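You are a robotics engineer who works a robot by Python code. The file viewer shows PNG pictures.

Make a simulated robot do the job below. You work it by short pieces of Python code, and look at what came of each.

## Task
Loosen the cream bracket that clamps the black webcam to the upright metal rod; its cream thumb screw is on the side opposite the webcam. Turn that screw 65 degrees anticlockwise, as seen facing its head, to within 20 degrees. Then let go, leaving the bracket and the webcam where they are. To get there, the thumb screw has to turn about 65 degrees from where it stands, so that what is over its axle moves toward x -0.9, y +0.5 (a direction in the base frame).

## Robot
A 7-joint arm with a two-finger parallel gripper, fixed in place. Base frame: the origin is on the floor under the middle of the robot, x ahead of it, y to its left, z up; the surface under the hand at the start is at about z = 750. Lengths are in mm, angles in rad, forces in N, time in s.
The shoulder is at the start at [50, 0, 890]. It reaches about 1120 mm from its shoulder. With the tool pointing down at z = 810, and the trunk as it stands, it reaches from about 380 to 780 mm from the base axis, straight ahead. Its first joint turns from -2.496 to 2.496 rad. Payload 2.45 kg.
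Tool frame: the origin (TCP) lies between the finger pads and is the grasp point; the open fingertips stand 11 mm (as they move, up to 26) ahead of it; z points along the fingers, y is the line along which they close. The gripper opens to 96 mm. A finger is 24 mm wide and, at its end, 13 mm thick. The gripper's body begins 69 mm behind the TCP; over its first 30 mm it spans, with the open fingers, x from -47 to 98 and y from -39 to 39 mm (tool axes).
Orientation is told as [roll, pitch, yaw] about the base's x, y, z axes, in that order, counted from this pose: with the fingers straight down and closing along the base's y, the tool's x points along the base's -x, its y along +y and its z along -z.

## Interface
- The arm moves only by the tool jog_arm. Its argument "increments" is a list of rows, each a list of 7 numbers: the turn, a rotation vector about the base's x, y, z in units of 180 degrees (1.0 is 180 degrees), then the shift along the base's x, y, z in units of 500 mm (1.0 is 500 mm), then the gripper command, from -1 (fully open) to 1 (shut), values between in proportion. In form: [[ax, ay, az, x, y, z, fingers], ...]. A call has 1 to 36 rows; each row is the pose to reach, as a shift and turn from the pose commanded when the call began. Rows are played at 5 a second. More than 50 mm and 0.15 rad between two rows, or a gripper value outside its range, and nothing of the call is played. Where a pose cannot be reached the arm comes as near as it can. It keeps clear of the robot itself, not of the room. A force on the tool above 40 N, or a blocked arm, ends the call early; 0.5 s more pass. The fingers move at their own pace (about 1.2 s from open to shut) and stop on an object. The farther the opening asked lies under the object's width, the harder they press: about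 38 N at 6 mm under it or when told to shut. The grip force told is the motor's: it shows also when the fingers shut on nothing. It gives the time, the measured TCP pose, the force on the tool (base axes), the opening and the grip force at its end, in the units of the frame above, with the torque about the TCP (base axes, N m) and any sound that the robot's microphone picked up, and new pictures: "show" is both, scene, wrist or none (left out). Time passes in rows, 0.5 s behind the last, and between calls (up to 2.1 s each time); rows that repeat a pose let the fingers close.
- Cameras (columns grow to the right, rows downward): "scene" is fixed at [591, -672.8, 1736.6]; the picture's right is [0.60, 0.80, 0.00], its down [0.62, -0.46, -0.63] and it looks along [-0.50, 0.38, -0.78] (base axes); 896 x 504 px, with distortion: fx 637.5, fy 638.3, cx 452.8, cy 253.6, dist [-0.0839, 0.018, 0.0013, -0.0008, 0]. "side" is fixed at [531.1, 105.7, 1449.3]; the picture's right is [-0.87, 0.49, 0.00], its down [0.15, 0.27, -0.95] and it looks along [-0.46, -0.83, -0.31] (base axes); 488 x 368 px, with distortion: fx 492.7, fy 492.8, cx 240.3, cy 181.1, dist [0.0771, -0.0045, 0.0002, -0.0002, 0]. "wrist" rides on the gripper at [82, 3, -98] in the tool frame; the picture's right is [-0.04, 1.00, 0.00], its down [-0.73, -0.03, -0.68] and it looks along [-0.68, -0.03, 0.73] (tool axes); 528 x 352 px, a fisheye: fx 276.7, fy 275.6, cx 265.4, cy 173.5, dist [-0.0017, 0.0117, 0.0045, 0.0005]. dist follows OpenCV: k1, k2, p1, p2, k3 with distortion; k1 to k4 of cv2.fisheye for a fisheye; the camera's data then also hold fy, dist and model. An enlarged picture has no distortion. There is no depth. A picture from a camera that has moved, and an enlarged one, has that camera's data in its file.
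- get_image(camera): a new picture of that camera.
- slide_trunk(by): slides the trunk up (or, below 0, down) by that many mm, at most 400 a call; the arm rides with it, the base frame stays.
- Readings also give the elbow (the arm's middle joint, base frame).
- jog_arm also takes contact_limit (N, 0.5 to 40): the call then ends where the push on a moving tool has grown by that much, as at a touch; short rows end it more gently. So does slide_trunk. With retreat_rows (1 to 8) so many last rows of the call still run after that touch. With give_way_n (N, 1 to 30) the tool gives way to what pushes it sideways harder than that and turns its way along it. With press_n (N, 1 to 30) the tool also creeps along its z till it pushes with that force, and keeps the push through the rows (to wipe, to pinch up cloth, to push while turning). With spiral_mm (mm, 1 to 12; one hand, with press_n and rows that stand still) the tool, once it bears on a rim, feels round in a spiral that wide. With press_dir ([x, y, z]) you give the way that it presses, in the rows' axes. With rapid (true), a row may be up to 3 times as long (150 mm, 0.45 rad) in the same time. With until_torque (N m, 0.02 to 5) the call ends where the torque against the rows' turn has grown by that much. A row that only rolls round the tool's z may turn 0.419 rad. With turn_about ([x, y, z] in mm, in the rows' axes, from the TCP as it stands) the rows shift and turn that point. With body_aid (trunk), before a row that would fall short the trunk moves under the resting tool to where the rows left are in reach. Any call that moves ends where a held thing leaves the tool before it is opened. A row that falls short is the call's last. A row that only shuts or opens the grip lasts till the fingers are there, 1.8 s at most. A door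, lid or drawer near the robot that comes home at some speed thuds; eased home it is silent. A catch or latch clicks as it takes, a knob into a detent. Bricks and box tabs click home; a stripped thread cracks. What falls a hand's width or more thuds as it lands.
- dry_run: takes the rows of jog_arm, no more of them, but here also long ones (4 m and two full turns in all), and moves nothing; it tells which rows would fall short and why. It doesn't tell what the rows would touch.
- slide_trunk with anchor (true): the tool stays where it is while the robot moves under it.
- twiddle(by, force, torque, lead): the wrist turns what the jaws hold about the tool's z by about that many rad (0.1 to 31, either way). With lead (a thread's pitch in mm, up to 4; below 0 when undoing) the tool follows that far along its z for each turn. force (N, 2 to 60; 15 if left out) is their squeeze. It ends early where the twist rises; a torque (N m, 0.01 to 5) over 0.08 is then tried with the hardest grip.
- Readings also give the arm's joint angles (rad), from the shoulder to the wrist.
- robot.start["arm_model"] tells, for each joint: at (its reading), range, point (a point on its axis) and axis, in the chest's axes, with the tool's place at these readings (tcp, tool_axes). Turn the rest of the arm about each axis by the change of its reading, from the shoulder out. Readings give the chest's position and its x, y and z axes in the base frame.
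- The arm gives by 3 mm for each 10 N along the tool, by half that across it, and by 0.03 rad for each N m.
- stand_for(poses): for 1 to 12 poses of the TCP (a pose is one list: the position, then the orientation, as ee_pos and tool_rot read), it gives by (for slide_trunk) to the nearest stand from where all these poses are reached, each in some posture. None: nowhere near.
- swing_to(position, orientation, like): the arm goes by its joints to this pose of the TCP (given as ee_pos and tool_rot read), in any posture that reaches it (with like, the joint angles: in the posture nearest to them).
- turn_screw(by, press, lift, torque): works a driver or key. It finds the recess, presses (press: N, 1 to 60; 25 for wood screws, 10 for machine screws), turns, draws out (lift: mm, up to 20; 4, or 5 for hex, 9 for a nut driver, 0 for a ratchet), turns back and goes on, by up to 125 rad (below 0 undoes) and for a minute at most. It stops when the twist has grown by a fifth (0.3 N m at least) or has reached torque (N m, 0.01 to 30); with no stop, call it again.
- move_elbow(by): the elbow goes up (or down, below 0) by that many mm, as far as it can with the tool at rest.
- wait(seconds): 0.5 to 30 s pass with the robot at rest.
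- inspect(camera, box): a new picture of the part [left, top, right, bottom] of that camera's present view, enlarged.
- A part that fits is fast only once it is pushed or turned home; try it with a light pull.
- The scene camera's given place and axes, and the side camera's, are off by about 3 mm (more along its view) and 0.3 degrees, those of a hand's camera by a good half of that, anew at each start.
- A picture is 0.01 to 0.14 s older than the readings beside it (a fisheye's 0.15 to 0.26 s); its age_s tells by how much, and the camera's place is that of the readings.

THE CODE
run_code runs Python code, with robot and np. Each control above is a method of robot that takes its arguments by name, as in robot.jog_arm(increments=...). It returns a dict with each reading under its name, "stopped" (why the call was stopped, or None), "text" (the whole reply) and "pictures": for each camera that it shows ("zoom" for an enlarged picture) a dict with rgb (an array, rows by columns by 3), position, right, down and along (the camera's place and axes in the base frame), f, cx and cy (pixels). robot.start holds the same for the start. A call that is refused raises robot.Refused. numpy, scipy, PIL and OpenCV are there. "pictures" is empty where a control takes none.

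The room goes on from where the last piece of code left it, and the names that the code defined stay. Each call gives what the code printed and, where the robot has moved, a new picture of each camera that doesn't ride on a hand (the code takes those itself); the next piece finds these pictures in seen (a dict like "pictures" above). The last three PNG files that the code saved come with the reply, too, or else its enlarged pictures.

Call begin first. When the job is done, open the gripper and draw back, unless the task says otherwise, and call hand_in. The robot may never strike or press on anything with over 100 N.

Request:
begin()

```text
The code runs in /workdir/runs/start0.
t: 0.0
ee_pos: [55.5, -400.4, 1237.6]
tool_rot: [0.001, -0.002, 0.001]
wrist_force: [0.3, -0.7, -0.8]
moment: [-0.01, -0.01, -0.03]
gripper_width: 96.0
finger_force: 0.2
joint angles: [1.642, 0.047, -0.045, 0.267, 0.094, 0.642, -1.597]
elbow: [62.3, -168.1, 1479.4]
trunk travel left (down, up): [-550.0, 90.0]
chest position: [-0.3, 0.1, 974.3]
chest axes: [[1.0, 0.0, 0.0001], [0.0, 1.0, 0.0], [-0.0001, 0.0, 1.0]]
at 0 s; pictures: scene, side
```

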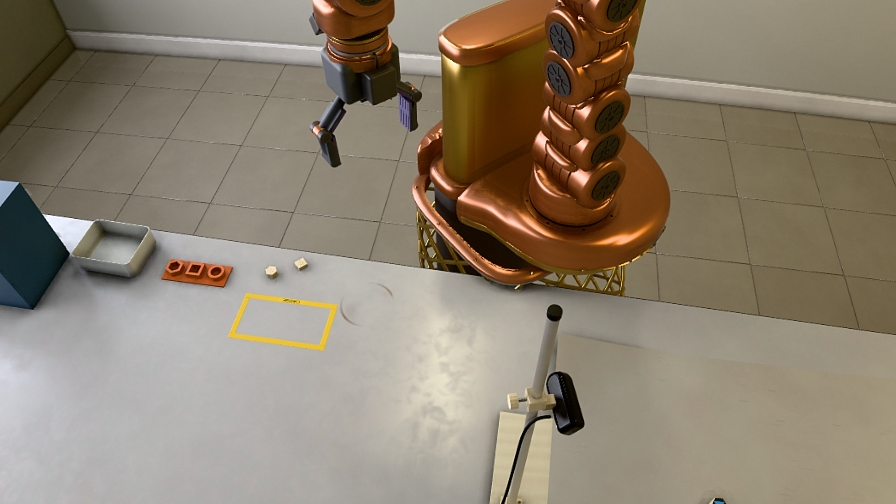

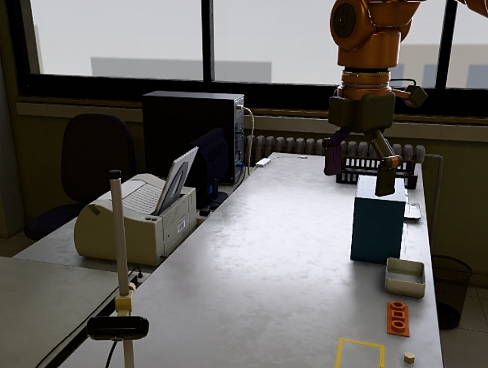

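```python
print({k:v for k,v in robot.start.items() if k!='pictures'})
for k,p in robot.start['pictures'].items(): print(k,{a:b for a,b in p.items() if a!='rgb'})
z1=robot.inspect(camera='scene',box=[470,350,620,450])
z2=robot.inspect(camera='side',box=[70,270,170,350])
w=robot.get_image(camera='wrist')
for z in (z1,z2,w):
    print(z['text'])
    for k,p in z['pictures'].items(): print(k,p['rgb'].shape,{a:b for a,b in p.items() if a!='rgb'})
from PIL import Image
Image.fromarray(z1['pictures']['zoom']['rgb']).save('z1.png')
Image.fromarray(z2['pictures']['zoom']['rgb']).save('z2.png')
Image.fromarray(w['pictures']['wrist']['rgb']).save('w.png')
```

```text
{'stopped': None, 'text': 't: 0.0\nee_pos: [55.5, -400.4, 1237.6]\ntool_rot: [0.001, -0.002, 0.001]\nwrist_force: [0.3, -0.7, -0.8]\nmoment: [-0.01, -0.01, -0.03]\ngripper_width: 96.0\nfinger_force: 0.2\njoint angles: [1.642, 0.047, -0.045, 0.267, 0.094, 0.642, -1.597]\nelbow: [62.3, -168.1, 1479.4]\ntrunk travel left (down, up): [-550.0, 90.0]\nchest position: [-0.3, 0.1, 974.3]\nchest axes: [[1.0, 0.0, 0.0001], [0.0, 1.0, 0.0], [-0.0001, 0.0, 1.0]]', 't': 0.0, 'ee_pos': [55.5, -400.4, 1237.6], 'tool_rot': [0.001, -0.002, 0.001], 'wrist_force': [0.3, -0.7, -0.8], 'moment': [-0.01, -0.01, -0.03], 'gripper_width': 96.0, 'finger_force': 0.2, 'joint angles': [1.642, 0.047, -0.045, 0.267, 0.094, 0.642, -1.597], 'elbow': [62.3, -168.1, 1479.4], 'trunk travel left (down, up)': [-550.0, 90.0], 'chest position': [-0.3, 0.1, 974.3], 'chest axes': [[1.0, 0.0, 0.0001], [0.0, 1.0, 0.0], [-0.0001, 0.0, 1.0]], 'arm_model': {'at': [1.64288, 0.048, -0.04451, 0.26704, 0.0939, 0.64263, -1.59733], 'range': [[-2.46091, 2.46091], [-0.41888, 0.64577], [-0.62832, 0.62832], [-0.29671, 0.64577], [-2.86234, 2.86234], [-0.68068, 0.68068], [-3.00197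, 3.00197]], 'point': [[50.0, 0.0, -84.9], [49.3, -10.0, 139.1], [51.0, -30.1, 276.9], [62.9, -169.3, 504.0], [61.2, -234.6, 528.3], [56.8, -401.0, 474.4], [56.7, -401.0, 414.4]], 'axis': [[-0.0001, 0.0, -1.0], [2.9922, -0.216, -0.0002], [-0.1425, -1.9742, -0.2869], [3.9775, -0.2359, -0.3525], [-0.0246, -0.9368, 0.3491], [2.999, -0.0791, -0.0006], [-0.0002, 0.0003, -1.0]], 'slides': [False, False, False, False, False, False, False], 'tcp': [56.7, -401.0, 262.8], 'tool_axes': [[-1.0, -0.0002, 0.0002], [-0.0002, 1.0, 0.0003], [-0.0002, 0.0003, -1.0]]}}
scene {'position': array([ 591. , -672.8, 1736.6]), 'right': array([0.5974, 0.8019, 0.    ]), 'down': array([ 0.6237, -0.4646, -0.6286]), 'along': array([-0.5041,  0.3755, -0.7778]), 'f': 637.5, 'cx': 452.8, 'cy': 253.6, 'fy': 638.3, 'dist': array([-0.0839,  0.018 ,  0.0013, -0.0008,  0.    ]), 'model': 'radial', 'age_s': 0.063}
wrist {'position': array([ -25.7, -396.7, 1335.4]), 'right': array([ 4.070e-02,  9.992e-01, -3.000e-04]), 'down': array([ 0.7337, -0.0297,  0.6788]), 'along': array([ 0.6783, -0.0279, -0.7343]), 'f': 276.7, 'cx': 265.4, 'cy': 173.5, 'fy': 275.6, 'dist': array([-0.0017,  0.0117,  0.0045,  0.0005]), 'model': 'fisheye', 'age_s': 0.184}
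side {'position': array([ 531.1,  105.7, 1449.3]), 'right': array([-0.8736,  0.4867,  0.    ]), 'down': array([ 0.1523,  0.2734, -0.9497]), 'along': array([-0.4622, -0.8297, -0.313 ]), 'f': 492.7, 'cx': 240.3, 'cy': 181.1, 'fy': 492.8, 'dist': array([ 0.0771, -0.0045,  0.0002, -0.0002,  0.    ]), 'model': 'radial', 'age_s': 0.095}
4.95 times; it has an f, cx and cy of its own
zoom (506, 896, 3) {'position': array([ 591. , -672.8, 1736.6]), 'right': array([0.5974, 0.8019, 0.    ]), 'down': array([ 0.6237, -0.4646, -0.6286]), 'along': array([-0.5041,  0.3755, -0.7778]), 'f': 3152.8, 'cx': -13.9, 'cy': -476.8, 'age_s': 0.063}
4.70 times; it has an f, cx and cy of its own
zoom (372, 488, 3) {'position': array([ 531.1,  105.7, 1449.3]), 'right': array([-0.8736,  0.4867,  0.    ]), 'down': array([ 0.1523,  0.2734, -0.9497]), 'along': array([-0.4622, -0.8297, -0.313 ]), 'f': 2314.9, 'cx': 802.7, 'cy': -413.0, 'age_s': 0.095}
taken
wrist (352, 528, 3) {'position': array([ -25.7, -396.7, 1335.4]), 'right': array([ 4.070e-02,  9.992e-01, -3.000e-04]), 'down': array([ 0.7337, -0.0297,  0.6788]), 'along': array([ 0.6783, -0.0279, -0.7343]), 'f': 276.7, 'cx': 265.4, 'cy': 173.5, 'fy': 275.6, 'dist': array([-0.0017,  0.0117,  0.0045,  0.0005]), 'model': 'fisheye', 'age_s': 0.184}
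at 0 s; pictures: z1.png, z2.png, w.png
```

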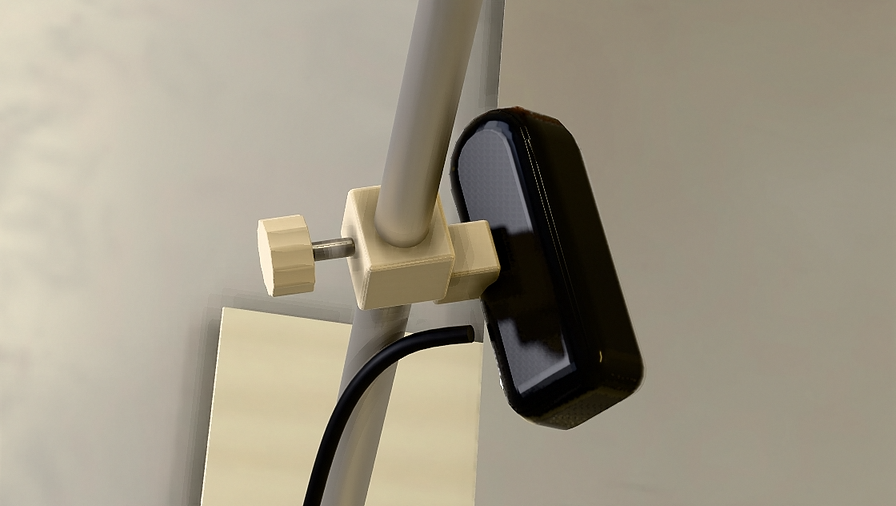

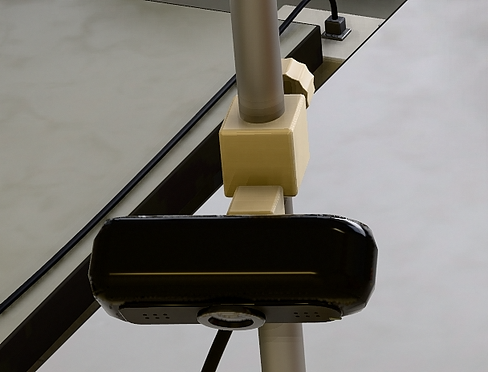

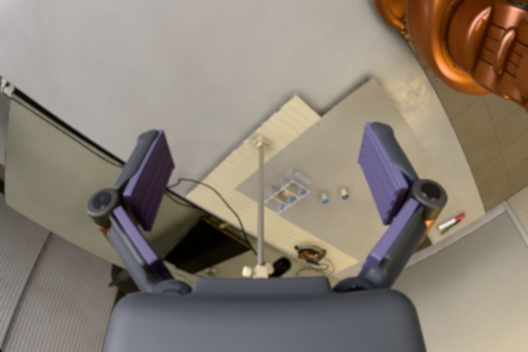

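```python
import cv2
from PIL import Image, ImageDraw
from scipy.spatial.transform import Rotation as Rot
np.set_printoptions(precision=3,suppress=True)
def ray(p,u,v):
    K=np.array([[p['f'],0,p['cx']],[0,p.get('fy',p['f']),p['cy']],[0,0,1.]])
    pt=np.array([[[u,v]]],float)
    if p.get('model')=='fisheye':
        x,y=cv2.fisheye.undistortPoints(pt,K,np.array(p['dist'],float))[0,0]
    elif 'dist' in p:
        x,y=cv2.undistortPoints(pt,K,np.array(p['dist'],float))[0,0]
    else:
        x,y=(u-K[0,2])/K[0,0],(v-K[1,2])/K[1,1]
    d=x*np.array(p['right'])+y*np.array(p['down'])+np.array(p['along'])
    return np.array(p['position'],float),d/np.linalg.norm(d)
def proj(p,X):
    X=np.atleast_2d(np.array(X,float))-np.array(p['position'])
    C=np.stack([X@np.array(p['right']),X@np.array(p['down']),X@np.array(p['along'])],1)
    K=np.array([[p['f'],0,p['cx']],[0,p.get('fy',p['f']),p['cy']],[0,0,1.]])
    if p.get('model')=='fisheye':
        return cv2.fisheye.projectPoints(C[None],np.zeros(3),np.zeros(3),K,np.array(p['dist'],float))[0][0]
    return cv2.projectPoints(C,np.zeros(3),np.zeros(3),K,np.array(p.get('dist',np.zeros(5)),float))[0][:,0]
def tri(rays):
    A=np.zeros((3,3));b=np.zeros(3)
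    for o,d in rays:
        M=np.eye(3)-np.outer(d,d);A+=M;b+=M@o
    X=np.linalg.solve(A,b)
    return X,[float(np.linalg.norm(np.cross(X-o,d))) for o,d in rays]
S=robot.start['pictures']['scene'];D=robot.start['pictures']['side'];W0=w['pictures']['wrist']
Z1=z1['pictures']['zoom'];Z2=z2['pictures']['zoom']
print('rod top',tri([ray(S,554.5,311),ray(D,115,173)]))
print('block top ctr',tri([ray(Z1,404,224),ray(Z2,262,111)]))
print('knob',tri([ray(Z1,286,255),ray(Z2,290,85),ray(W0,247,271)]))
print('knob',tri([ray(Z1,286,255),ray(W0,247,271)]))
print('block corner',tri([ray(Z1,454,255),ray(Z2,220,129)]))
print('block corner',tri([ray(Z1,370,266),ray(Z2,238,95)]))
print('block corner',tri([ray(Z1,440,185),ray(Z2,294,129)]))
print('block corner',tri([ray(Z1,350,189),ray(Z2,305,96)]))
print('base',tri([ray(S,513,500),ray(W0,261,143)]))
z3=robot.inspect(camera='scene',box=[495,380,565,425])
z4=robot.inspect(camera='side',box=[100,275,150,325])
z5=robot.inspect(camera='wrist',box=[220,230,310,290])
for i,z in enumerate((z3,z4,z5)):
    print(z['text'],{a:b for a,b in z['pictures']['zoom'].items() if a!='rgb'})
    Image.fromarray(z['pictures']['zoom']['rgb']).save(f'z{i}.png')
```

```text
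rod top (array([ 398.354, -422.04 , 1284.638]), [1.7027191399237056, 1.7027191399237693])
block top ctr (array([ 399.544, -422.869, 1131.947]), [2.6729227736239154, 2.6729227736239163])
knob (array([ 386.907, -444.082, 1124.673]), [3.535369631773995, 3.556594442513696, 0.2162877779118069])
knob (array([ 390.119, -444.339, 1123.182]), [0.054749154069888506, 0.05474915406994108])
block corner (array([ 411.316, -419.362, 1132.152]), [2.461839712473939, 2.461839712474031])
block corner (array([ 402.409, -434.659, 1131.439]), [2.584586701136595, 2.5845867011364714])
block corner (array([ 396.027, -410.409, 1131.573]), [3.810502451258035, 3.810502451258023])
block corner (array([ 386.74 , -426.313, 1131.038]), [2.3374311512394326, 2.337431151239524])
base (array([ 396.562, -420.615,  764.9  ]), [5.050499761904139, 5.05049976190424])
11.02 times; it has an f, cx and cy of its own {'position': array([ 591. , -672.8, 1736.6]), 'right': array([0.597, 0.802, 0.   ]), 'down': array([ 0.624, -0.465, -0.629]), 'along': array([-0.504,  0.376, -0.778]), 'f': 7025.9, 'cx': -409.0, 'cy': -1395.7, 'age_s': 0.063}
7.52 times; it has an f, cx and cy of its own {'position': array([ 531.1,  105.7, 1449.3]), 'right': array([-0.874,  0.487,  0.   ]), 'down': array([ 0.152,  0.273, -0.95 ]), 'along': array([-0.462, -0.83 , -0.313]), 'f': 3705.4, 'cx': 1103.3, 'cy': -699.6, 'age_s': 0.095}
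5.46 times; it has an f, cx and cy of its own {'position': array([ -25.7, -396.7, 1335.4]), 'right': array([ 0.041,  0.999, -0.   ]), 'down': array([ 0.734, -0.03 ,  0.679]), 'along': array([ 0.678, -0.028, -0.734]), 'f': 1512.1, 'cx': 266.3, 'cy': -236.7, 'age_s': 0.184}
at 0 s; pictures: z0.png, z1.png, z2.png
```

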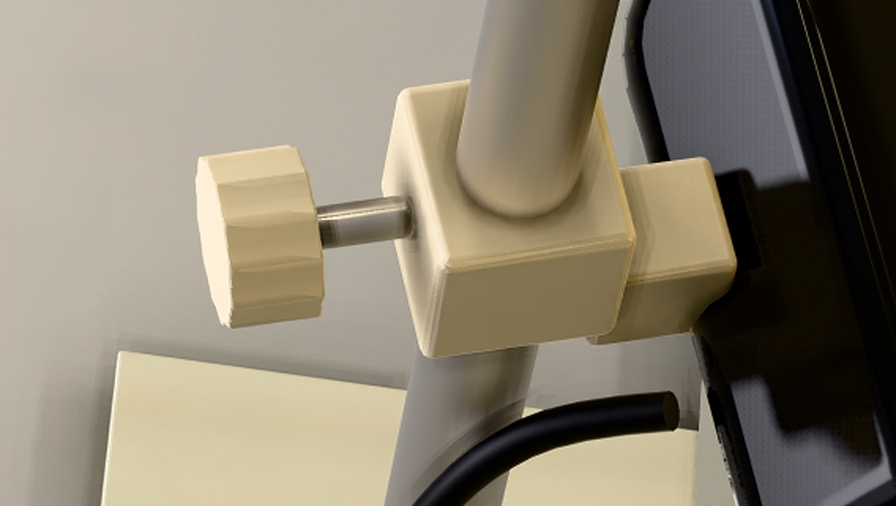

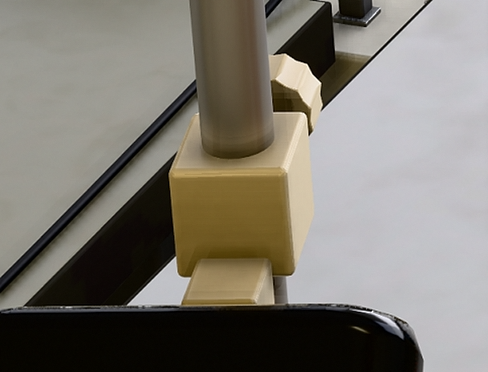

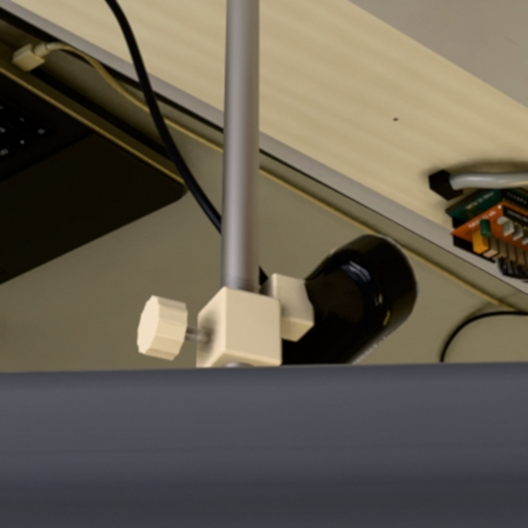

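```python
R0=np.diag([-1.,1,-1])
def R_of(rpy): return Rot.from_euler('xyz',rpy).as_matrix()@R0
def rpy_of(R): return Rot.from_matrix(R@R0.T).as_euler('xyz')
def Rax(a,roll_deg):
    # tool z along a; roll 0: tool x (camera side) up; roll>0 about +a
    z=np.array(a,float);z/=np.linalg.norm(z)
    x=np.array([0,0,1.]);x=x-z*(x@z);x/=np.linalg.norm(x)
    R=np.stack([x,np.cross(z,x),z],1)
    return Rot.from_rotvec(z*np.radians(roll_deg)).as_matrix()@R
a=np.array([0.5,0.866,0]);K=np.array([388,-444,1123.])
P=np.array(robot.start['ee_pos']);Rc=R_of(robot.start['tool_rot'])
def row(P0,R0_,P1,R1,g):
    rv=Rot.from_matrix(R1@R0_.T).as_rotvec()/np.pi
    return [*map(float,rv),*map(float,(np.array(P1)-P0)/500),float(g)]
for roll in range(-180,180,45):
    R=Rax(a,roll)
    try:
        r=robot.stand_for(poses=[[*map(float,K-d*a),*map(float,rpy_of(R))] for d in (0,80)])
        print(roll,r['text'])
    except Exception as e: print(roll,'ERR',e)
    try:
        r=robot.dry_run(increments=[row(P,Rc,K-100*a,R,-1),row(P,Rc,K,R,-1)])
        print('   ',r['text'])
    except Exception as e: print(roll,'ERR',e)
```

```text
solution.py:74: UserWarning: Gimbal lock detected. Setting third angle to zero since it is not possible to uniquely determine all angles.
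-180 by: None
    would fall short: row 1, 2 (row 1: joint 6 at its end (1 is at the shoulder); short by 273.0 mm and 1.501 rad; no clear posture reaches the last pose from here; it does with the tool turned by [0.0, 0.0, -0.262] rad about the base axes; with body_aid the robot looks for a place from which the rows are in reach)
-135 by: None
    would fall short: row 1, 2 (row 1: joint 6 at its end (1 is at the shoulder); short by 300.0 mm and 1.431 rad; no clear posture reaches the last pose from here; it does with the tool turned by [-0.157, 0.087, -0.192] rad about the base axes; with body_aid the robot looks for a place from which the rows are in reach)
-90 by: None
    would fall short: row 1, 2 (row 1: joint 6 at its end (1 is at the shoulder); short by 309.0 mm and 1.518 rad; no clear posture reaches the last pose from here; it does with the tool turned by [0.157, -0.087, -0.192] rad about the base axes; with body_aid the robot looks for a place from which the rows are in reach)
-45 by: None
    would fall short: row 1, 2 (row 1: joint 6 at its end (1 is at the shoulder); short by 311.0 mm and 1.833 rad; no clear posture reaches the last pose from here; it does with the tool turned by [0.157, -0.087, -0.192] rad about the base axes; with body_aid the robot looks for a place from which the rows are in reach)
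0 by: None
    would fall short: row 1, 2 (row 1: joint 6 at its end (1 is at the shoulder); short by 311.0 mm and 2.269 rad; no clear posture reaches the last pose from here; it does with the tool turned by [0.157, -0.087, -0.192] rad about the base axes; with body_aid the robot looks for a place from which the rows are in reach)
45 by: None
    would fall short: row 1, 2 (row 1: joint 6 at its end (1 is at the shoulder); short by 308.0 mm and 2.758 rad; no clear posture reaches the last pose from here; it does with the tool turned by [0.157, -0.087, -0.192] rad about the base axes; with body_aid the robot looks for a place from which the rows are in reach)
90 by: None
    would fall short: row 1, 2 (row 1: joint 6, 7 at its end (1 is at the shoulder); short by 107.0 mm and 0.908 rad; no clear posture reaches the last pose from here; it does with the tool turned by [0.157, -0.087, -0.192] rad about the base axes; with body_aid the robot looks for a place from which the rows are in reach)
135 by: None
    would fall short: row 1, 2 (row 1: joint 6 at its end (1 is at the shoulder); short by 171.0 mm and 1.152 rad; no clear posture reaches the last pose from here; it does with the tool turned by [0.157, -0.087, -0.192] rad about the base axes; with body_aid the robot looks for a place from which the rows are in reach)
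at 0 s; pictures: scene, side
```

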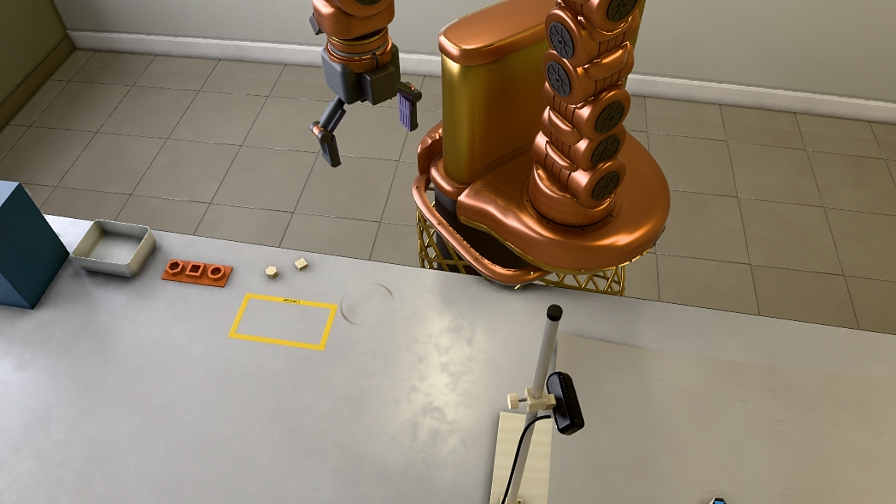

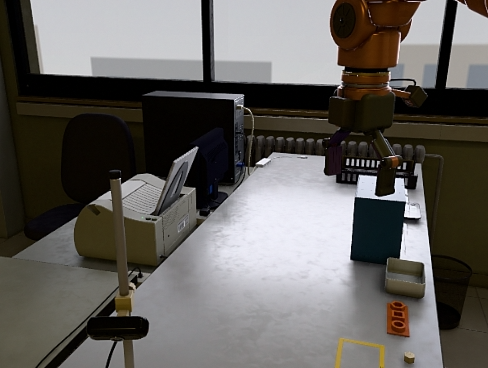

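```python
from scipy.optimize import least_squares
AM=robot.start['arm_model'];q0=np.array(AM['at']);rng=np.array(AM['range'])
CH0=np.array(robot.start['chest position'])
def fk(q,dz=0,pts=False):
    R=np.eye(3);t=np.zeros(3);out=[]
    for i in range(7):
        ax=np.array(AM['axis'][i]);p=np.array(AM['point'][i])
        out.append(R@p+t+CH0+[0,0,dz])
        Ri=Rot.from_rotvec(ax*(q[i]-q0[i])).as_matrix()
        t=t+R@(p-Ri@p);R=R@Ri
    Pp=R@np.array(AM['tcp'])+t+CH0+[0,0,dz]
    Rr=R@np.array(AM['tool_axes']).T
    return (Pp,Rr,np.array(out)) if pts else (Pp,Rr)
mid=rng.mean(1);half=(rng[:,1]-rng[:,0])/2
def ik(Pt,Rt,qi,dz=0):
    def f(q):
        p,R=fk(q,dz)
        return np.r_[(p-Pt),300*Rot.from_matrix(R@Rt.T).as_rotvec(),0.5*((q-mid)/half)**3]
    s=least_squares(f,np.clip(qi,rng[:,0]+1e-3,rng[:,1]-1e-3),bounds=(rng[:,0],rng[:,1]),max_nfev=40)
    return s.x,np.linalg.norm(s.fun[:6])
up=np.array([0,0,1.])
def Rgrip(a,th,ph):
    a=a/np.linalg.norm(a);left=np.cross(up,a);left/=np.linalg.norm(left);u=np.cross(a,left)
    th,ph=np.radians([th,ph]);e=np.cos(ph)*u+np.sin(ph)*left
    t=np.cos(th)*a-np.sin(th)*e;x=-(np.sin(th)*a+np.cos(th)*e)
    return np.stack([x,np.cross(t,x),t],1)
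import time
t0=time.time()
for dz in (0,-200):
  for th in (90,70,50):
    q=q0.copy();q[0]=0.9
    print('dz',dz,'th',th)
    for ph in range(0,131,20):
        R=Rgrip(a,th,ph)
        q,e=ik(K-10*R[:,2],R,q,dz)
        print('  ',ph,round(e,1),q,'margin',round(float(np.min(1-np.abs(q-mid)/half)),2))
print(time.time()-t0)
```

```text
dz 0 th 90
   0 0.0 [ 0.95   0.216 -0.015  0.124  0.026  0.666 -1.969] margin 0.02
   20 0.0 [ 0.908  0.149  0.076  0.249  0.02   0.46  -2.044] margin 0.32
   40 0.0 [ 0.82   0.108  0.246  0.333 -0.115  0.278 -2.134] margin 0.29
   60 0.0 [ 0.737  0.077  0.474  0.383 -0.353  0.13  -2.248] margin 0.25
   80 0.0 [ 0.717  0.111  0.458  0.453 -0.924 -0.1   -1.64 ] margin 0.27
   100 0.0 [ 0.749  0.206  0.391  0.464 -0.898 -0.326 -1.623] margin 0.38
   120 0.0 [ 0.663  0.281  0.401  0.421 -0.91  -0.48  -1.568] margin 0.3
dz 0 th 70
   0 25.1 [ 1.148  0.229 -0.024  0.131  0.382  0.681 -2.001] margin 0.0
   20 0.0 [ 1.146  0.194  0.04   0.204  0.422  0.563 -2.239] margin 0.17
   40 0.0 [ 0.976  0.155  0.271  0.284  0.265  0.415 -2.532] margin 0.16
   60 0.0 [ 0.909  0.137  0.493  0.331  0.24   0.315 -2.929] margin 0.02
   80 60.6 [ 0.809  0.097  0.628  0.322  0.113  0.294 -3.002] margin 0.0
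   100 153.4 [ 0.786  0.077  0.628  0.319  0.139  0.282 -3.002] margin 0.0
   120 245.9 [ 0.749  0.055  0.628  0.314  0.151  0.267 -3.002] margin 0.0
dz 0 th 50
   0 52.9 [ 1.31   0.25  -0.038  0.155  0.701  0.681 -2.028] margin 0.0
   20 0.0 [ 1.388  0.263 -0.041  0.137  0.844  0.673 -2.217] margin 0.01
   40 0.0 [ 1.41   0.231  0.002  0.248  0.913  0.563 -2.721] margin 0.09
   60 0.0 [ 0.93   0.203  0.453  0.251  0.455  0.513 -3.002] margin 0.0
   80 58.5 [ 0.572  0.28   0.628  0.055  0.725  0.681 -3.002] margin 0.0
   100 0.0 [ 0.905  0.599  0.436 -0.205  2.043  0.558 -2.565] margin 0.09
   120 0.0 [ 1.491  0.627  0.003 -0.206  1.997  0.506 -2.959] margin 0.01
dz -200 th 90
   0 94.6 [ 0.949  0.121 -0.01   0.127  0.027  0.681 -1.972] margin 0.0
   20 23.0 [ 1.064  0.128 -0.014  0.086  0.23   0.681 -1.949] margin 0.0
   40 0.0 [ 0.99   0.077  0.075  0.185  0.195  0.519 -2.059] margin 0.24
   60 0.0 [ 0.836  0.026  0.248  0.283  0.034  0.325 -2.189] margin 0.27
   80 0.0 [ 0.675 -0.02   0.484  0.332 -0.221  0.17  -2.339] margin 0.22
   100 0.0 [ 0.557 -0.032  0.541  0.402 -1.071 -0.033 -1.578] margin 0.14
   120 0.0 [ 0.647  0.082  0.428  0.419 -0.926 -0.279 -1.518] margin 0.32
dz -200 th 70
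   0 120.3 [ 1.171  0.131 -0.014  0.145  0.458  0.681 -1.92 ] margin 0.0
   20 50.0 [ 1.305  0.144 -0.03   0.107  0.681  0.681 -1.966] margin 0.0
   40 0.0 [ 1.31   0.138  0.017  0.132  0.746  0.622 -2.152] margin 0.09
   60 0.0 [ 1.192  0.097  0.165  0.26   0.689  0.462 -2.594] margin 0.14
   80 0.0 [ 0.864  0.055  0.489  0.289  0.378  0.354 -2.904] margin 0.03
   100 54.9 [ 0.691  0.012  0.628  0.26   0.237  0.339 -3.002] margin 0.0
   120 0.0 [ 0.749  0.516  0.521 -0.282  1.86   0.396 -2.23 ] margin 0.03
dz -200 th 50
   0 136.5 [ 1.308  0.159 -0.006  0.166  0.817  0.681 -1.852] margin 0.0
   20 75.4 [ 1.475  0.175 -0.059  0.13   1.064  0.681 -1.976] margin 0.0
   40 17.4 [ 1.54   0.209 -0.054  0.082  1.236  0.681 -2.075] margin 0.0
   60 0.0 [ 1.964  0.245 -0.255  0.008  1.72   0.595 -2.138] margin 0.13
   80 0.0 [ 1.973  0.344 -0.255 -0.117  1.75   0.518 -2.108] margin 0.2
   100 0.0 [ 1.834  0.426 -0.188 -0.181  1.773  0.472 -2.271] margin 0.24
   120 0.0 [ 1.43   0.489  0.047 -0.197  1.964  0.464 -2.599] margin 0.13
3.355581283569336
at 0 s; pictures: none, as the robot has not moved
```

```python
state={'r':robot.start}
def cur():
    r=state['r'];return np.array(r['ee_pos'],float),R_of(r['tool_rot'])
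def rows_to(P1,R1,g,step=25,astep=0.1):
    P0,Rr=cur();rv=Rot.from_matrix(R1@Rr.T).as_rotvec();d=np.array(P1)-P0
    n=int(max(1,np.ceil(np.linalg.norm(d)/step),np.ceil(np.linalg.norm(rv)/astep)))
    return [[*map(float,rv*k/n/np.pi),*map(float,d*k/n/500),float(g)] for k in range(1,n+1)]
def brief(r):
    print('t',r['t'],'pos',r['ee_pos'],'rot',r['tool_rot'],'F',r['wrist_force'],'M',r['moment'],'w',r['gripper_width'],'gf',r['finger_force'],'stopped',r['stopped'])
def go(P1,R1,g,step=25,astep=0.1,verbose=True,**kw):
    rows=rows_to(P1,R1,g,step,astep)
    d=robot.dry_run(increments=rows)
    if 'short' in d['text'] and 'would fall short' in d['text']:
        print('DRY:',d['text']);return None
    r=robot.jog_arm(increments=rows,**kw);state['r']=r
    if verbose: print(r['text'])
    else: brief(r)
    return r
R1=Rgrip(a,90,55);P1=K-130*R1[:,2]-10*a
print(P1)
print(robot.dry_run(increments=rows_to(P1,R1,-1))['text'])
r=go(P1,R1,-1)
w=robot.get_image(camera='wrist');Image.fromarray(w['pictures']['wrist']['rgb']).save('w.png')
print(proj(w['pictures']['wrist'],K))
```

```text
[ 290.778 -399.414 1197.565]
every row is in reach
t: 3.4
ee_pos: [291.5, -399.1, 1197.9]
tool_rot: [-0.962, 0.002, 1.042]
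wrist_force: [-0.6, 0.1, 0.3]
moment: [0.01, 0.05, 0.01]
gripper_width: 96.0
finger_force: 0.1
joint angles: [1.218, -0.07, 0.342, 0.531, -0.07, 0.166, -2.33]
elbow: [-35.1, -131.2, 1403.4]
joints allow a turn about the tool's z of: [6.109, -1.396]
trunk travel left (down, up): [-550.0, 90.0]
chest position: [-0.3, 0.1, 974.5]
chest axes: [[1.0, 0.0, 0.0001], [0.0, 1.0, 0.0], [-0.0001, 0.0, 1.0]]
[[266.813  73.779]]
at 3 s; pictures: scene, side, w.png
```

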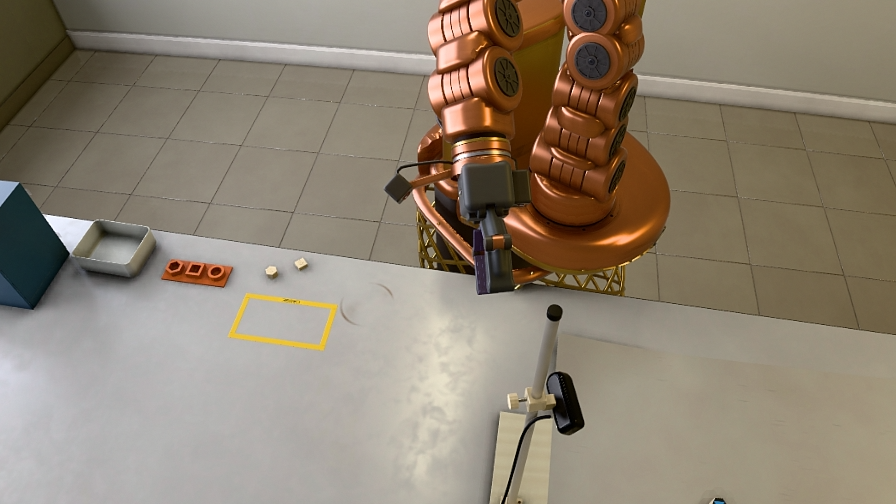

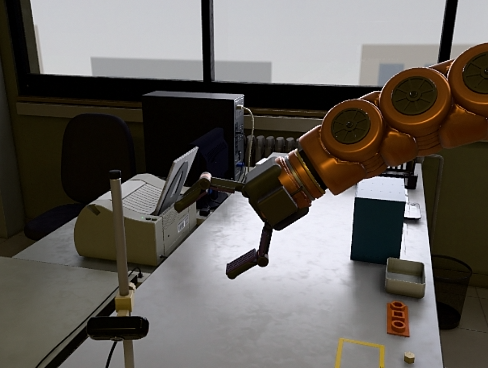

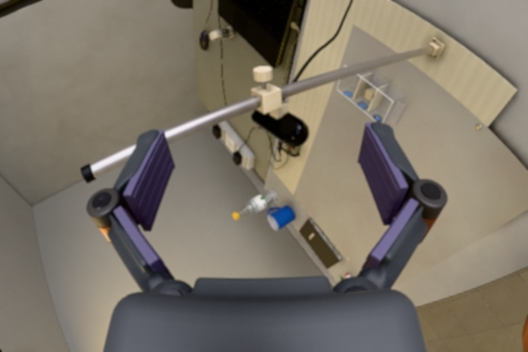

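```python
views=[]
def gw(wmm): return 1-2*wmm/96
def snap(name,X=None,hw=40,cam='wrist'):
    X=K+8*a if X is None else X
    if cam=='wrist':
        p=robot.get_image(camera='wrist')['pictures']['wrist']
    else: p=robot.start['pictures'][cam]
    u,v=proj(p,X)[0]
    z=robot.inspect(camera=cam,box=[int(u-hw),int(v-hw),int(u+hw),int(v+hw)])['pictures']['zoom']
    d=dict(name=name,z=z,full=p,pose=cur(),w=state['r']['gripper_width'])
    views.append(d)
    im=Image.fromarray(z['rgb']);im=im.resize((im.width*2,im.height*2),Image.BICUBIC) if cam=='wrist' else im
    im.save(name+'.png')
    print(len(views)-1,name,z['rgb'].shape,z['f'],z['cx'],z['cy'])
    return d
snap('v0',hw=36)
R2=Rgrip(a,90,55);go(K-60*R2[:,2]-10*a,R2,gw(50),verbose=False);robot.wait(seconds=0.5)
snap('v1',hw=44)
R2=Rgrip(a,90,90);go(K-60*R2[:,2]-10*a,R2,gw(50),verbose=False);robot.wait(seconds=0.5)
snap('v2',hw=44)
```

```text
0 v0 (528, 528, 3) 1772.4 252.7 889.7
t 4.4 pos [340.2, -429.3, 1157.1] rot [-0.96, -0.003, 1.049] F [-1.0, -0.3, -0.1] M [0.02, -0.01, 0.04] w 50.2 gf 0.2 stopped None
1 v1 (528, 528, 3) 1568.7 266.4 565.1
DRY: would fall short: row 5, 6, 7 (row 5: joint 3, 4 at its end (1 is at the shoulder); short by 5.0 mm and 0.087 rad; the last pose is in reach with the trunk moved by -100.0 mm; with body_aid the robot looks for a place from which the rows are in reach)
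2 v2 (528, 528, 3) 1568.7 266.4 565.1
at 5 s; pictures: scene, side, v0.png, v1.png, v2.png
```

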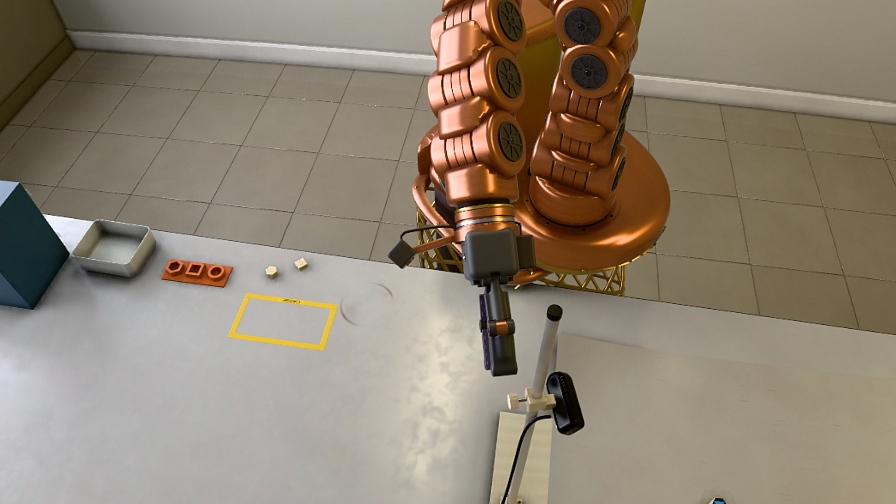

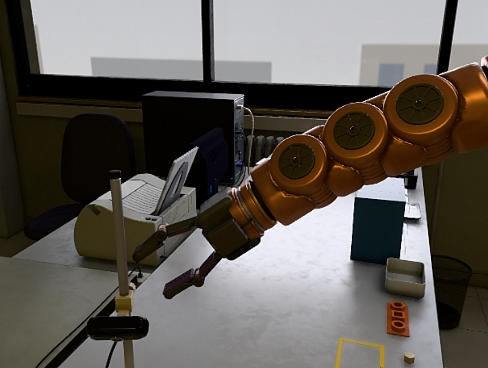

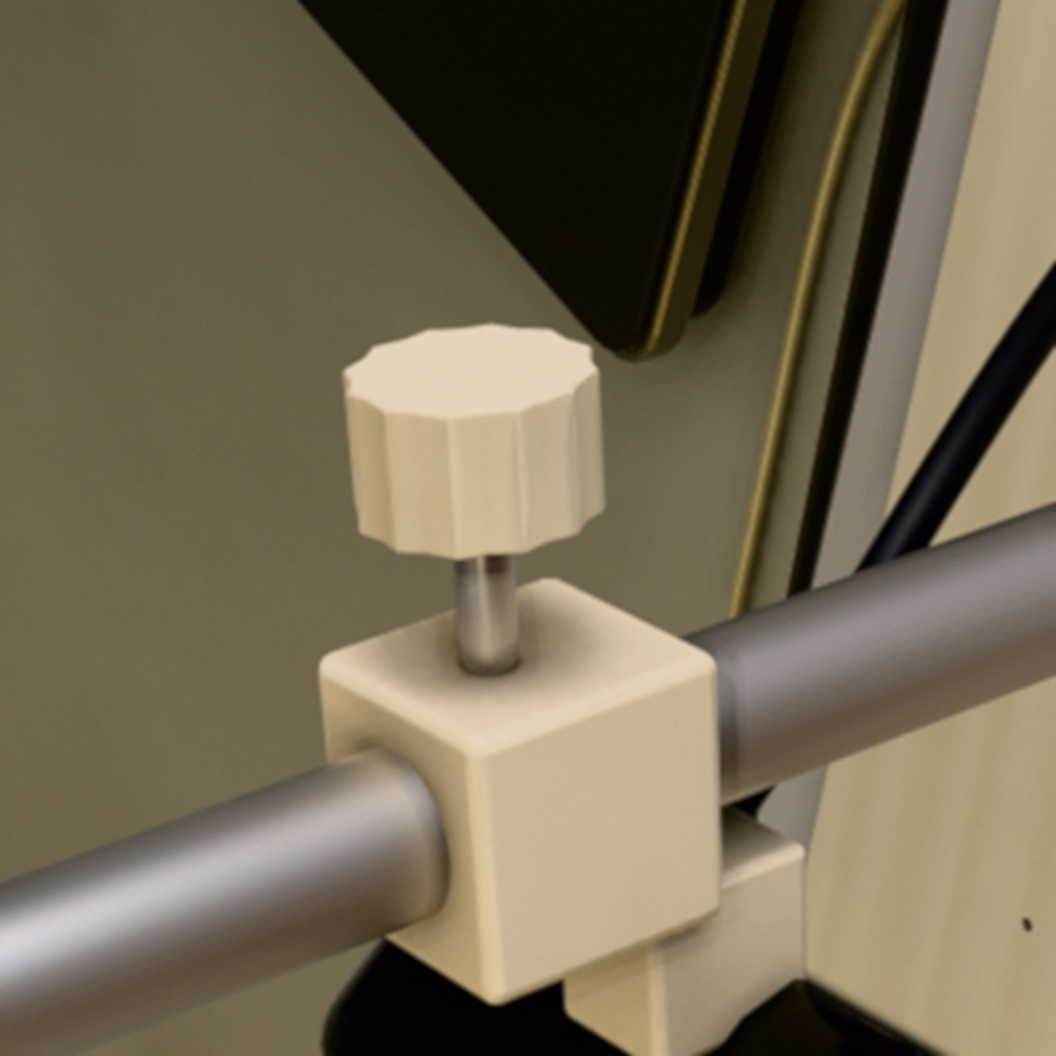

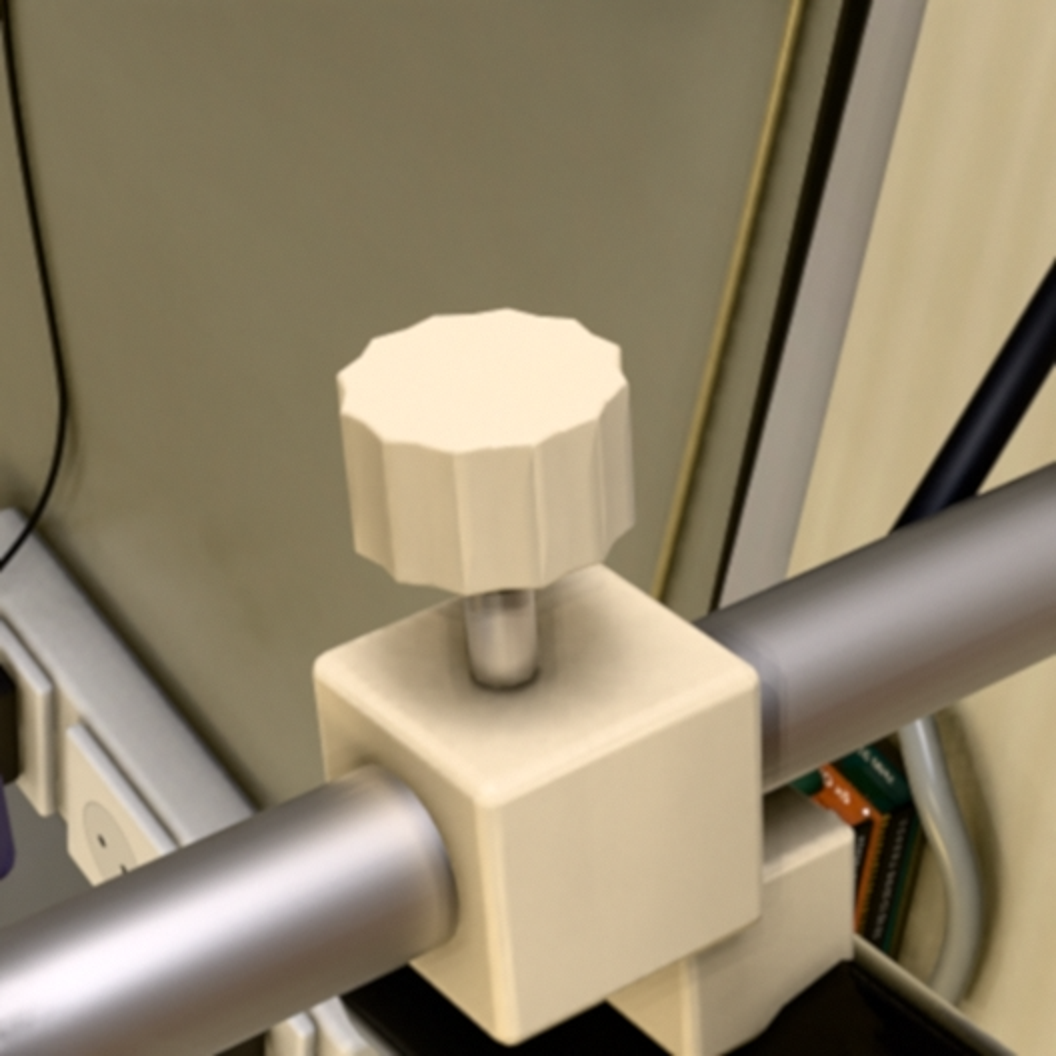

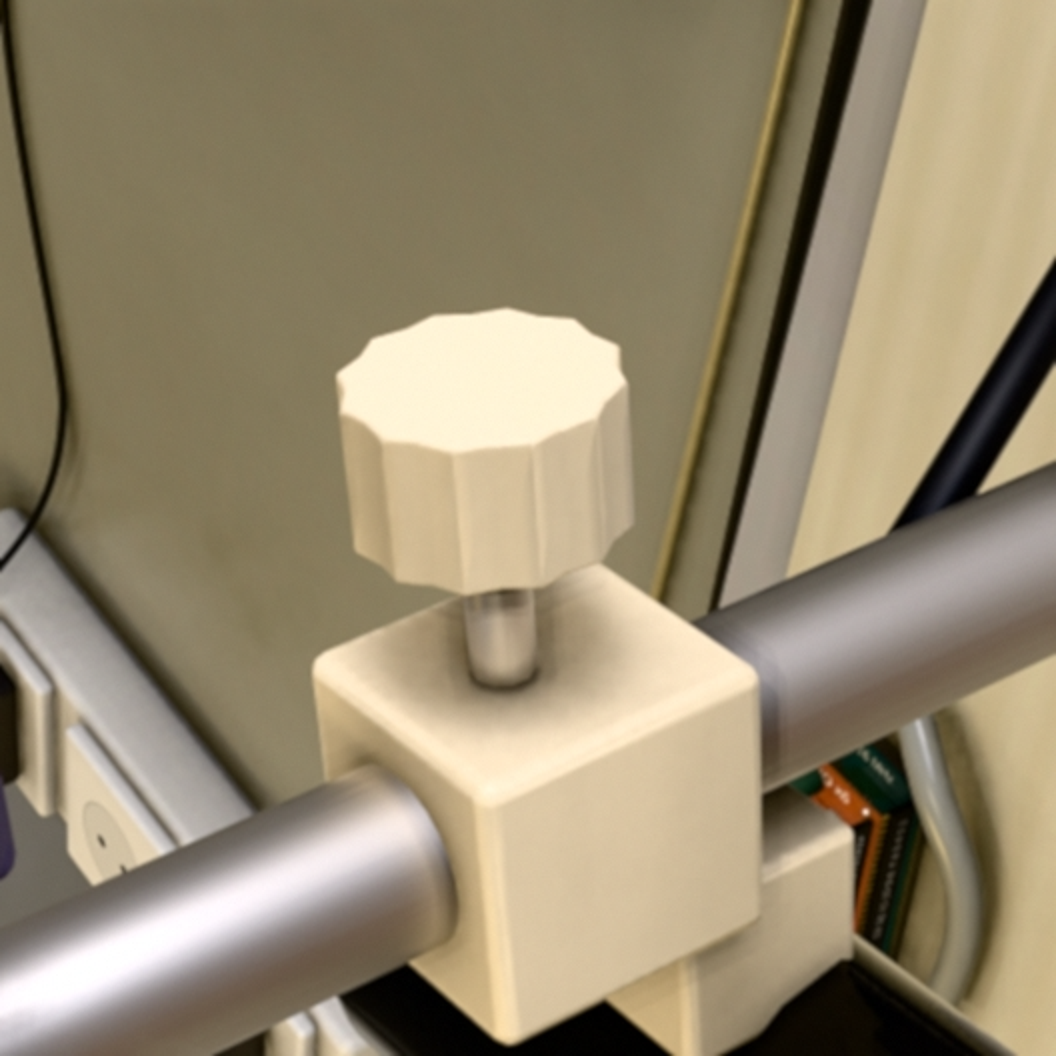

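```python
def onplane(r_,z):
    o,d=r_;return o+d*(z-o[2])/d[2]
for uv in [(60,218),(420,268),(620,296),(890,333)]: print(uv,onplane(ray(S,*uv),750))
print(state['r']['text'])
P0,Rr=cur()
for th in (90,85,95):
  for back in (12,):
    for ph0 in (30,40,50):
        rows=[]
        R=Rgrip(a,th,ph0);rows.append(row(P0,Rr,K-60*R[:,2]-5*a,R,0))
        phs=list(np.arange(ph0,ph0+81,5))
        for ph in phs:
            R=Rgrip(a,th,ph);rows.append(row(P0,Rr,K-back*R[:,2]-5*a,R,0))
        print(th,back,ph0,robot.dry_run(increments=rows)['text'])
```

```text
(60, 218) [-633.023 -814.913  750.   ]
(420, 268) [ -57.742 -269.483  750.   ]
(620, 296) [224.238  -3.403 750.   ]
(890, 333) [594.836 348.347 750.   ]
t: 4.4
ee_pos: [340.2, -429.3, 1157.1]
tool_rot: [-0.96, -0.003, 1.049]
wrist_force: [-1.0, -0.3, -0.1]
moment: [0.02, -0.01, 0.04]
gripper_width: 50.2
finger_force: 0.2
joint angles: [1.11, -0.023, 0.335, 0.527, -0.08, 0.112, -2.321]
elbow: [0.5, -183.0, 1391.8]
joints allow a turn about the tool's z of: [6.283, -1.396]
trunk travel left (down, up): [-550.0, 90.0]
chest position: [-0.2, 0.1, 974.5]
chest axes: [[1.0, 0.0, 0.0], [0.0, 1.0, 0.0], [0.0, 0.0, 1.0]]
90 12 30 would fall short: row 14, 15, 16, 17, 18 (row 14: joint 4 at its end (1 is at the shoulder); short by 2.0 mm and 0.105 rad; the last pose is in reach with the trunk moved by -150.0 mm; with body_aid the robot looks for a place from which the rows are in reach)
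90 12 40 would fall short: row 12, 13, 14, 15, 16, 17, 18 (row 12: joint 4 at its end (1 is at the shoulder); short by 2.0 mm and 0.105 rad; the last pose is in reach with the trunk moved by 50.0 mm; with body_aid the robot looks for a place from which the rows are in reach)
90 12 50 would fall short: row 10, 11, 12, 13, 14, 15, 16, 17, 18 (row 10: joint 4 at its end (1 is at the shoulder); short by 2.0 mm and 0.105 rad; another posture of the arm reaches the last pose; with body_aid the robot looks for a place from which the rows are in reach)
85 12 30 would fall short: row 16, 17, 18 (row 16: joint 4 at its end (1 is at the shoulder); short by 3.0 mm and 0.087 rad; another posture of the arm reaches the last pose; with body_aid the robot looks for a place from which the rows are in reach)
85 12 40 would fall short: row 14, 15, 16, 17 (row 14: joint 4 at its end (1 is at the shoulder); short by 3.0 mm and 0.087 rad; another posture of the arm reaches the last pose; with body_aid the robot looks for a place from which the rows are in reach)
85 12 50 would fall short: row 12, 13, 14, 15 (row 12: joint 4 at its end (1 is at the shoulder); short by 3.0 mm and 0.087 rad; another posture of the arm reaches the last pose; with body_aid the robot looks for a place from which the rows are in reach)
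95 12 30 would fall short: row 12, 13, 14, 15, 16, 17, 18 (row 12: joint 4 at its end (1 is at the shoulder); short by 1.0 mm and 0.052 rad; the last pose is in reach with the trunk moved by -200.0 mm; with body_aid the robot looks for a place from which the rows are in reach)
95 12 40 would fall short: row 10, 11, 12, 13, 14, 15, 16, 17, 18 (row 10: joint 4 at its end (1 is at the shoulder); short by 1.0 mm and 0.052 rad; the last pose is in reach with the trunk moved by -200.0 mm; with body_aid the robot looks for a place from which the rows are in reach)
95 12 50 would fall short: row 8, 9, 10, 11, 12, 13, 14, 15, 16, 17, 18 (row 8: joint 4 at its end (1 is at the shoulder); short by 1.0 mm and 0.052 rad; another posture of the arm reaches the last pose; with body_aid the robot looks for a place from which the rows are in reach)
at 5 s; pictures: scene, side
```

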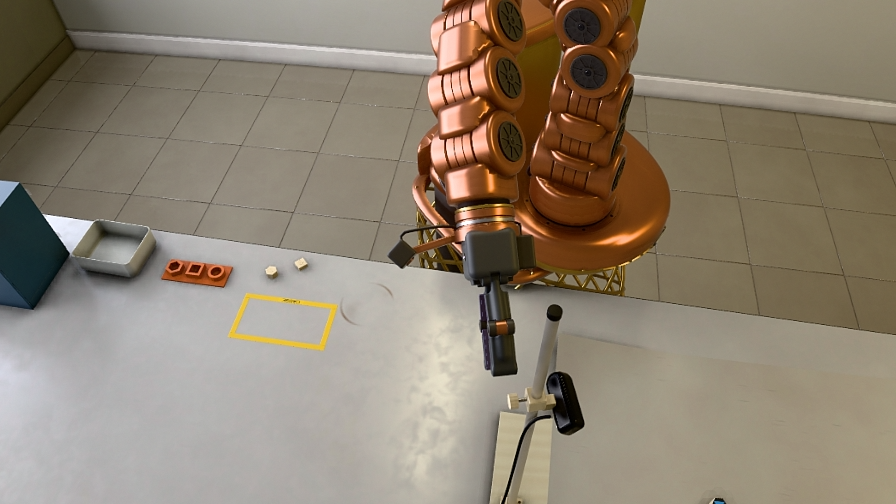

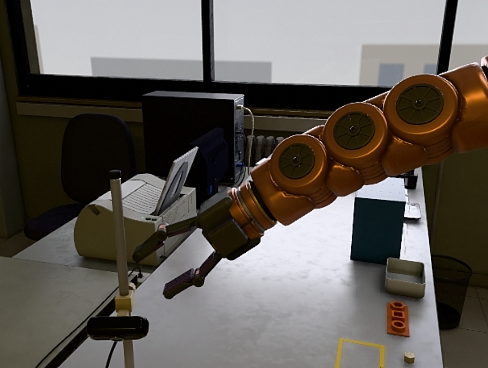

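```python
views.pop()
R2=Rgrip(a,85,32);go(K-70*R2[:,2]-25*a,R2,gw(50),verbose=False);state['r']=robot.wait(seconds=0.5);brief(state['r'])
snap('v2',hw=44)
R2=Rgrip(a,80,80);go(K-55*R2[:,2]-20*a,R2,gw(50),verbose=False);state['r']=robot.wait(seconds=0.5);brief(state['r'])
snap('v3',hw=44)
R2=Rgrip(a,65,50);go(K-50*R2[:,2]-20*a,R2,gw(50),verbose=False);state['r']=robot.wait(seconds=0.5);brief(state['r'])
snap('v4',hw=44)
```

```text
t 6.9 pos [340.7, -451.8, 1181.1] rot [-0.556, -0.071, 1.099] F [0.3, -0.3, 0.0] M [-0.01, 0.03, -0.02] w 50.2 gf 0.0 stopped None
t 7.4 pos [340.5, -451.7, 1181.1] rot [-0.556, -0.071, 1.099] F [-0.5, -0.4, 0.7] M [-0.01, 0.0, -0.03] w 50.2 gf 0.1 stopped None
2 v2 (528, 528, 3) 1584.0 266.0 518.9
DRY: would fall short: row 9 (row 9: joint 3, 7 at its end (1 is at the shoulder); short by 9.0 mm and 0.122 rad; another posture of the arm reaches the last pose; with body_aid the robot looks for a place from which the rows are in reach)
t 7.9 pos [340.5, -451.7, 1181.0] rot [-0.556, -0.071, 1.099] F [-0.3, -0.4, -0.2] M [0.02, -0.02, 0.02] w 50.2 gf 0.0 stopped None
3 v3 (528, 528, 3) 1584.0 266.0 518.9
t 9.4 pos [338.2, -464.3, 1152.9] rot [-0.925, -0.282, 1.392] F [0.5, 0.4, -0.6] M [0.0, 0.02, -0.01] w 50.2 gf 0.1 stopped None
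t 9.9 pos [338.3, -464.1, 1152.7] rot [-0.925, -0.283, 1.389] F [0.6, -0.2, 0.0] M [0.01, -0.01, 0.03] w 50.2 gf 0.1 stopped None
4 v4 (528, 528, 3) 1584.0 247.9 513.0
at 10 s; pictures: scene, side, v2.png, v3.png, v4.png
```

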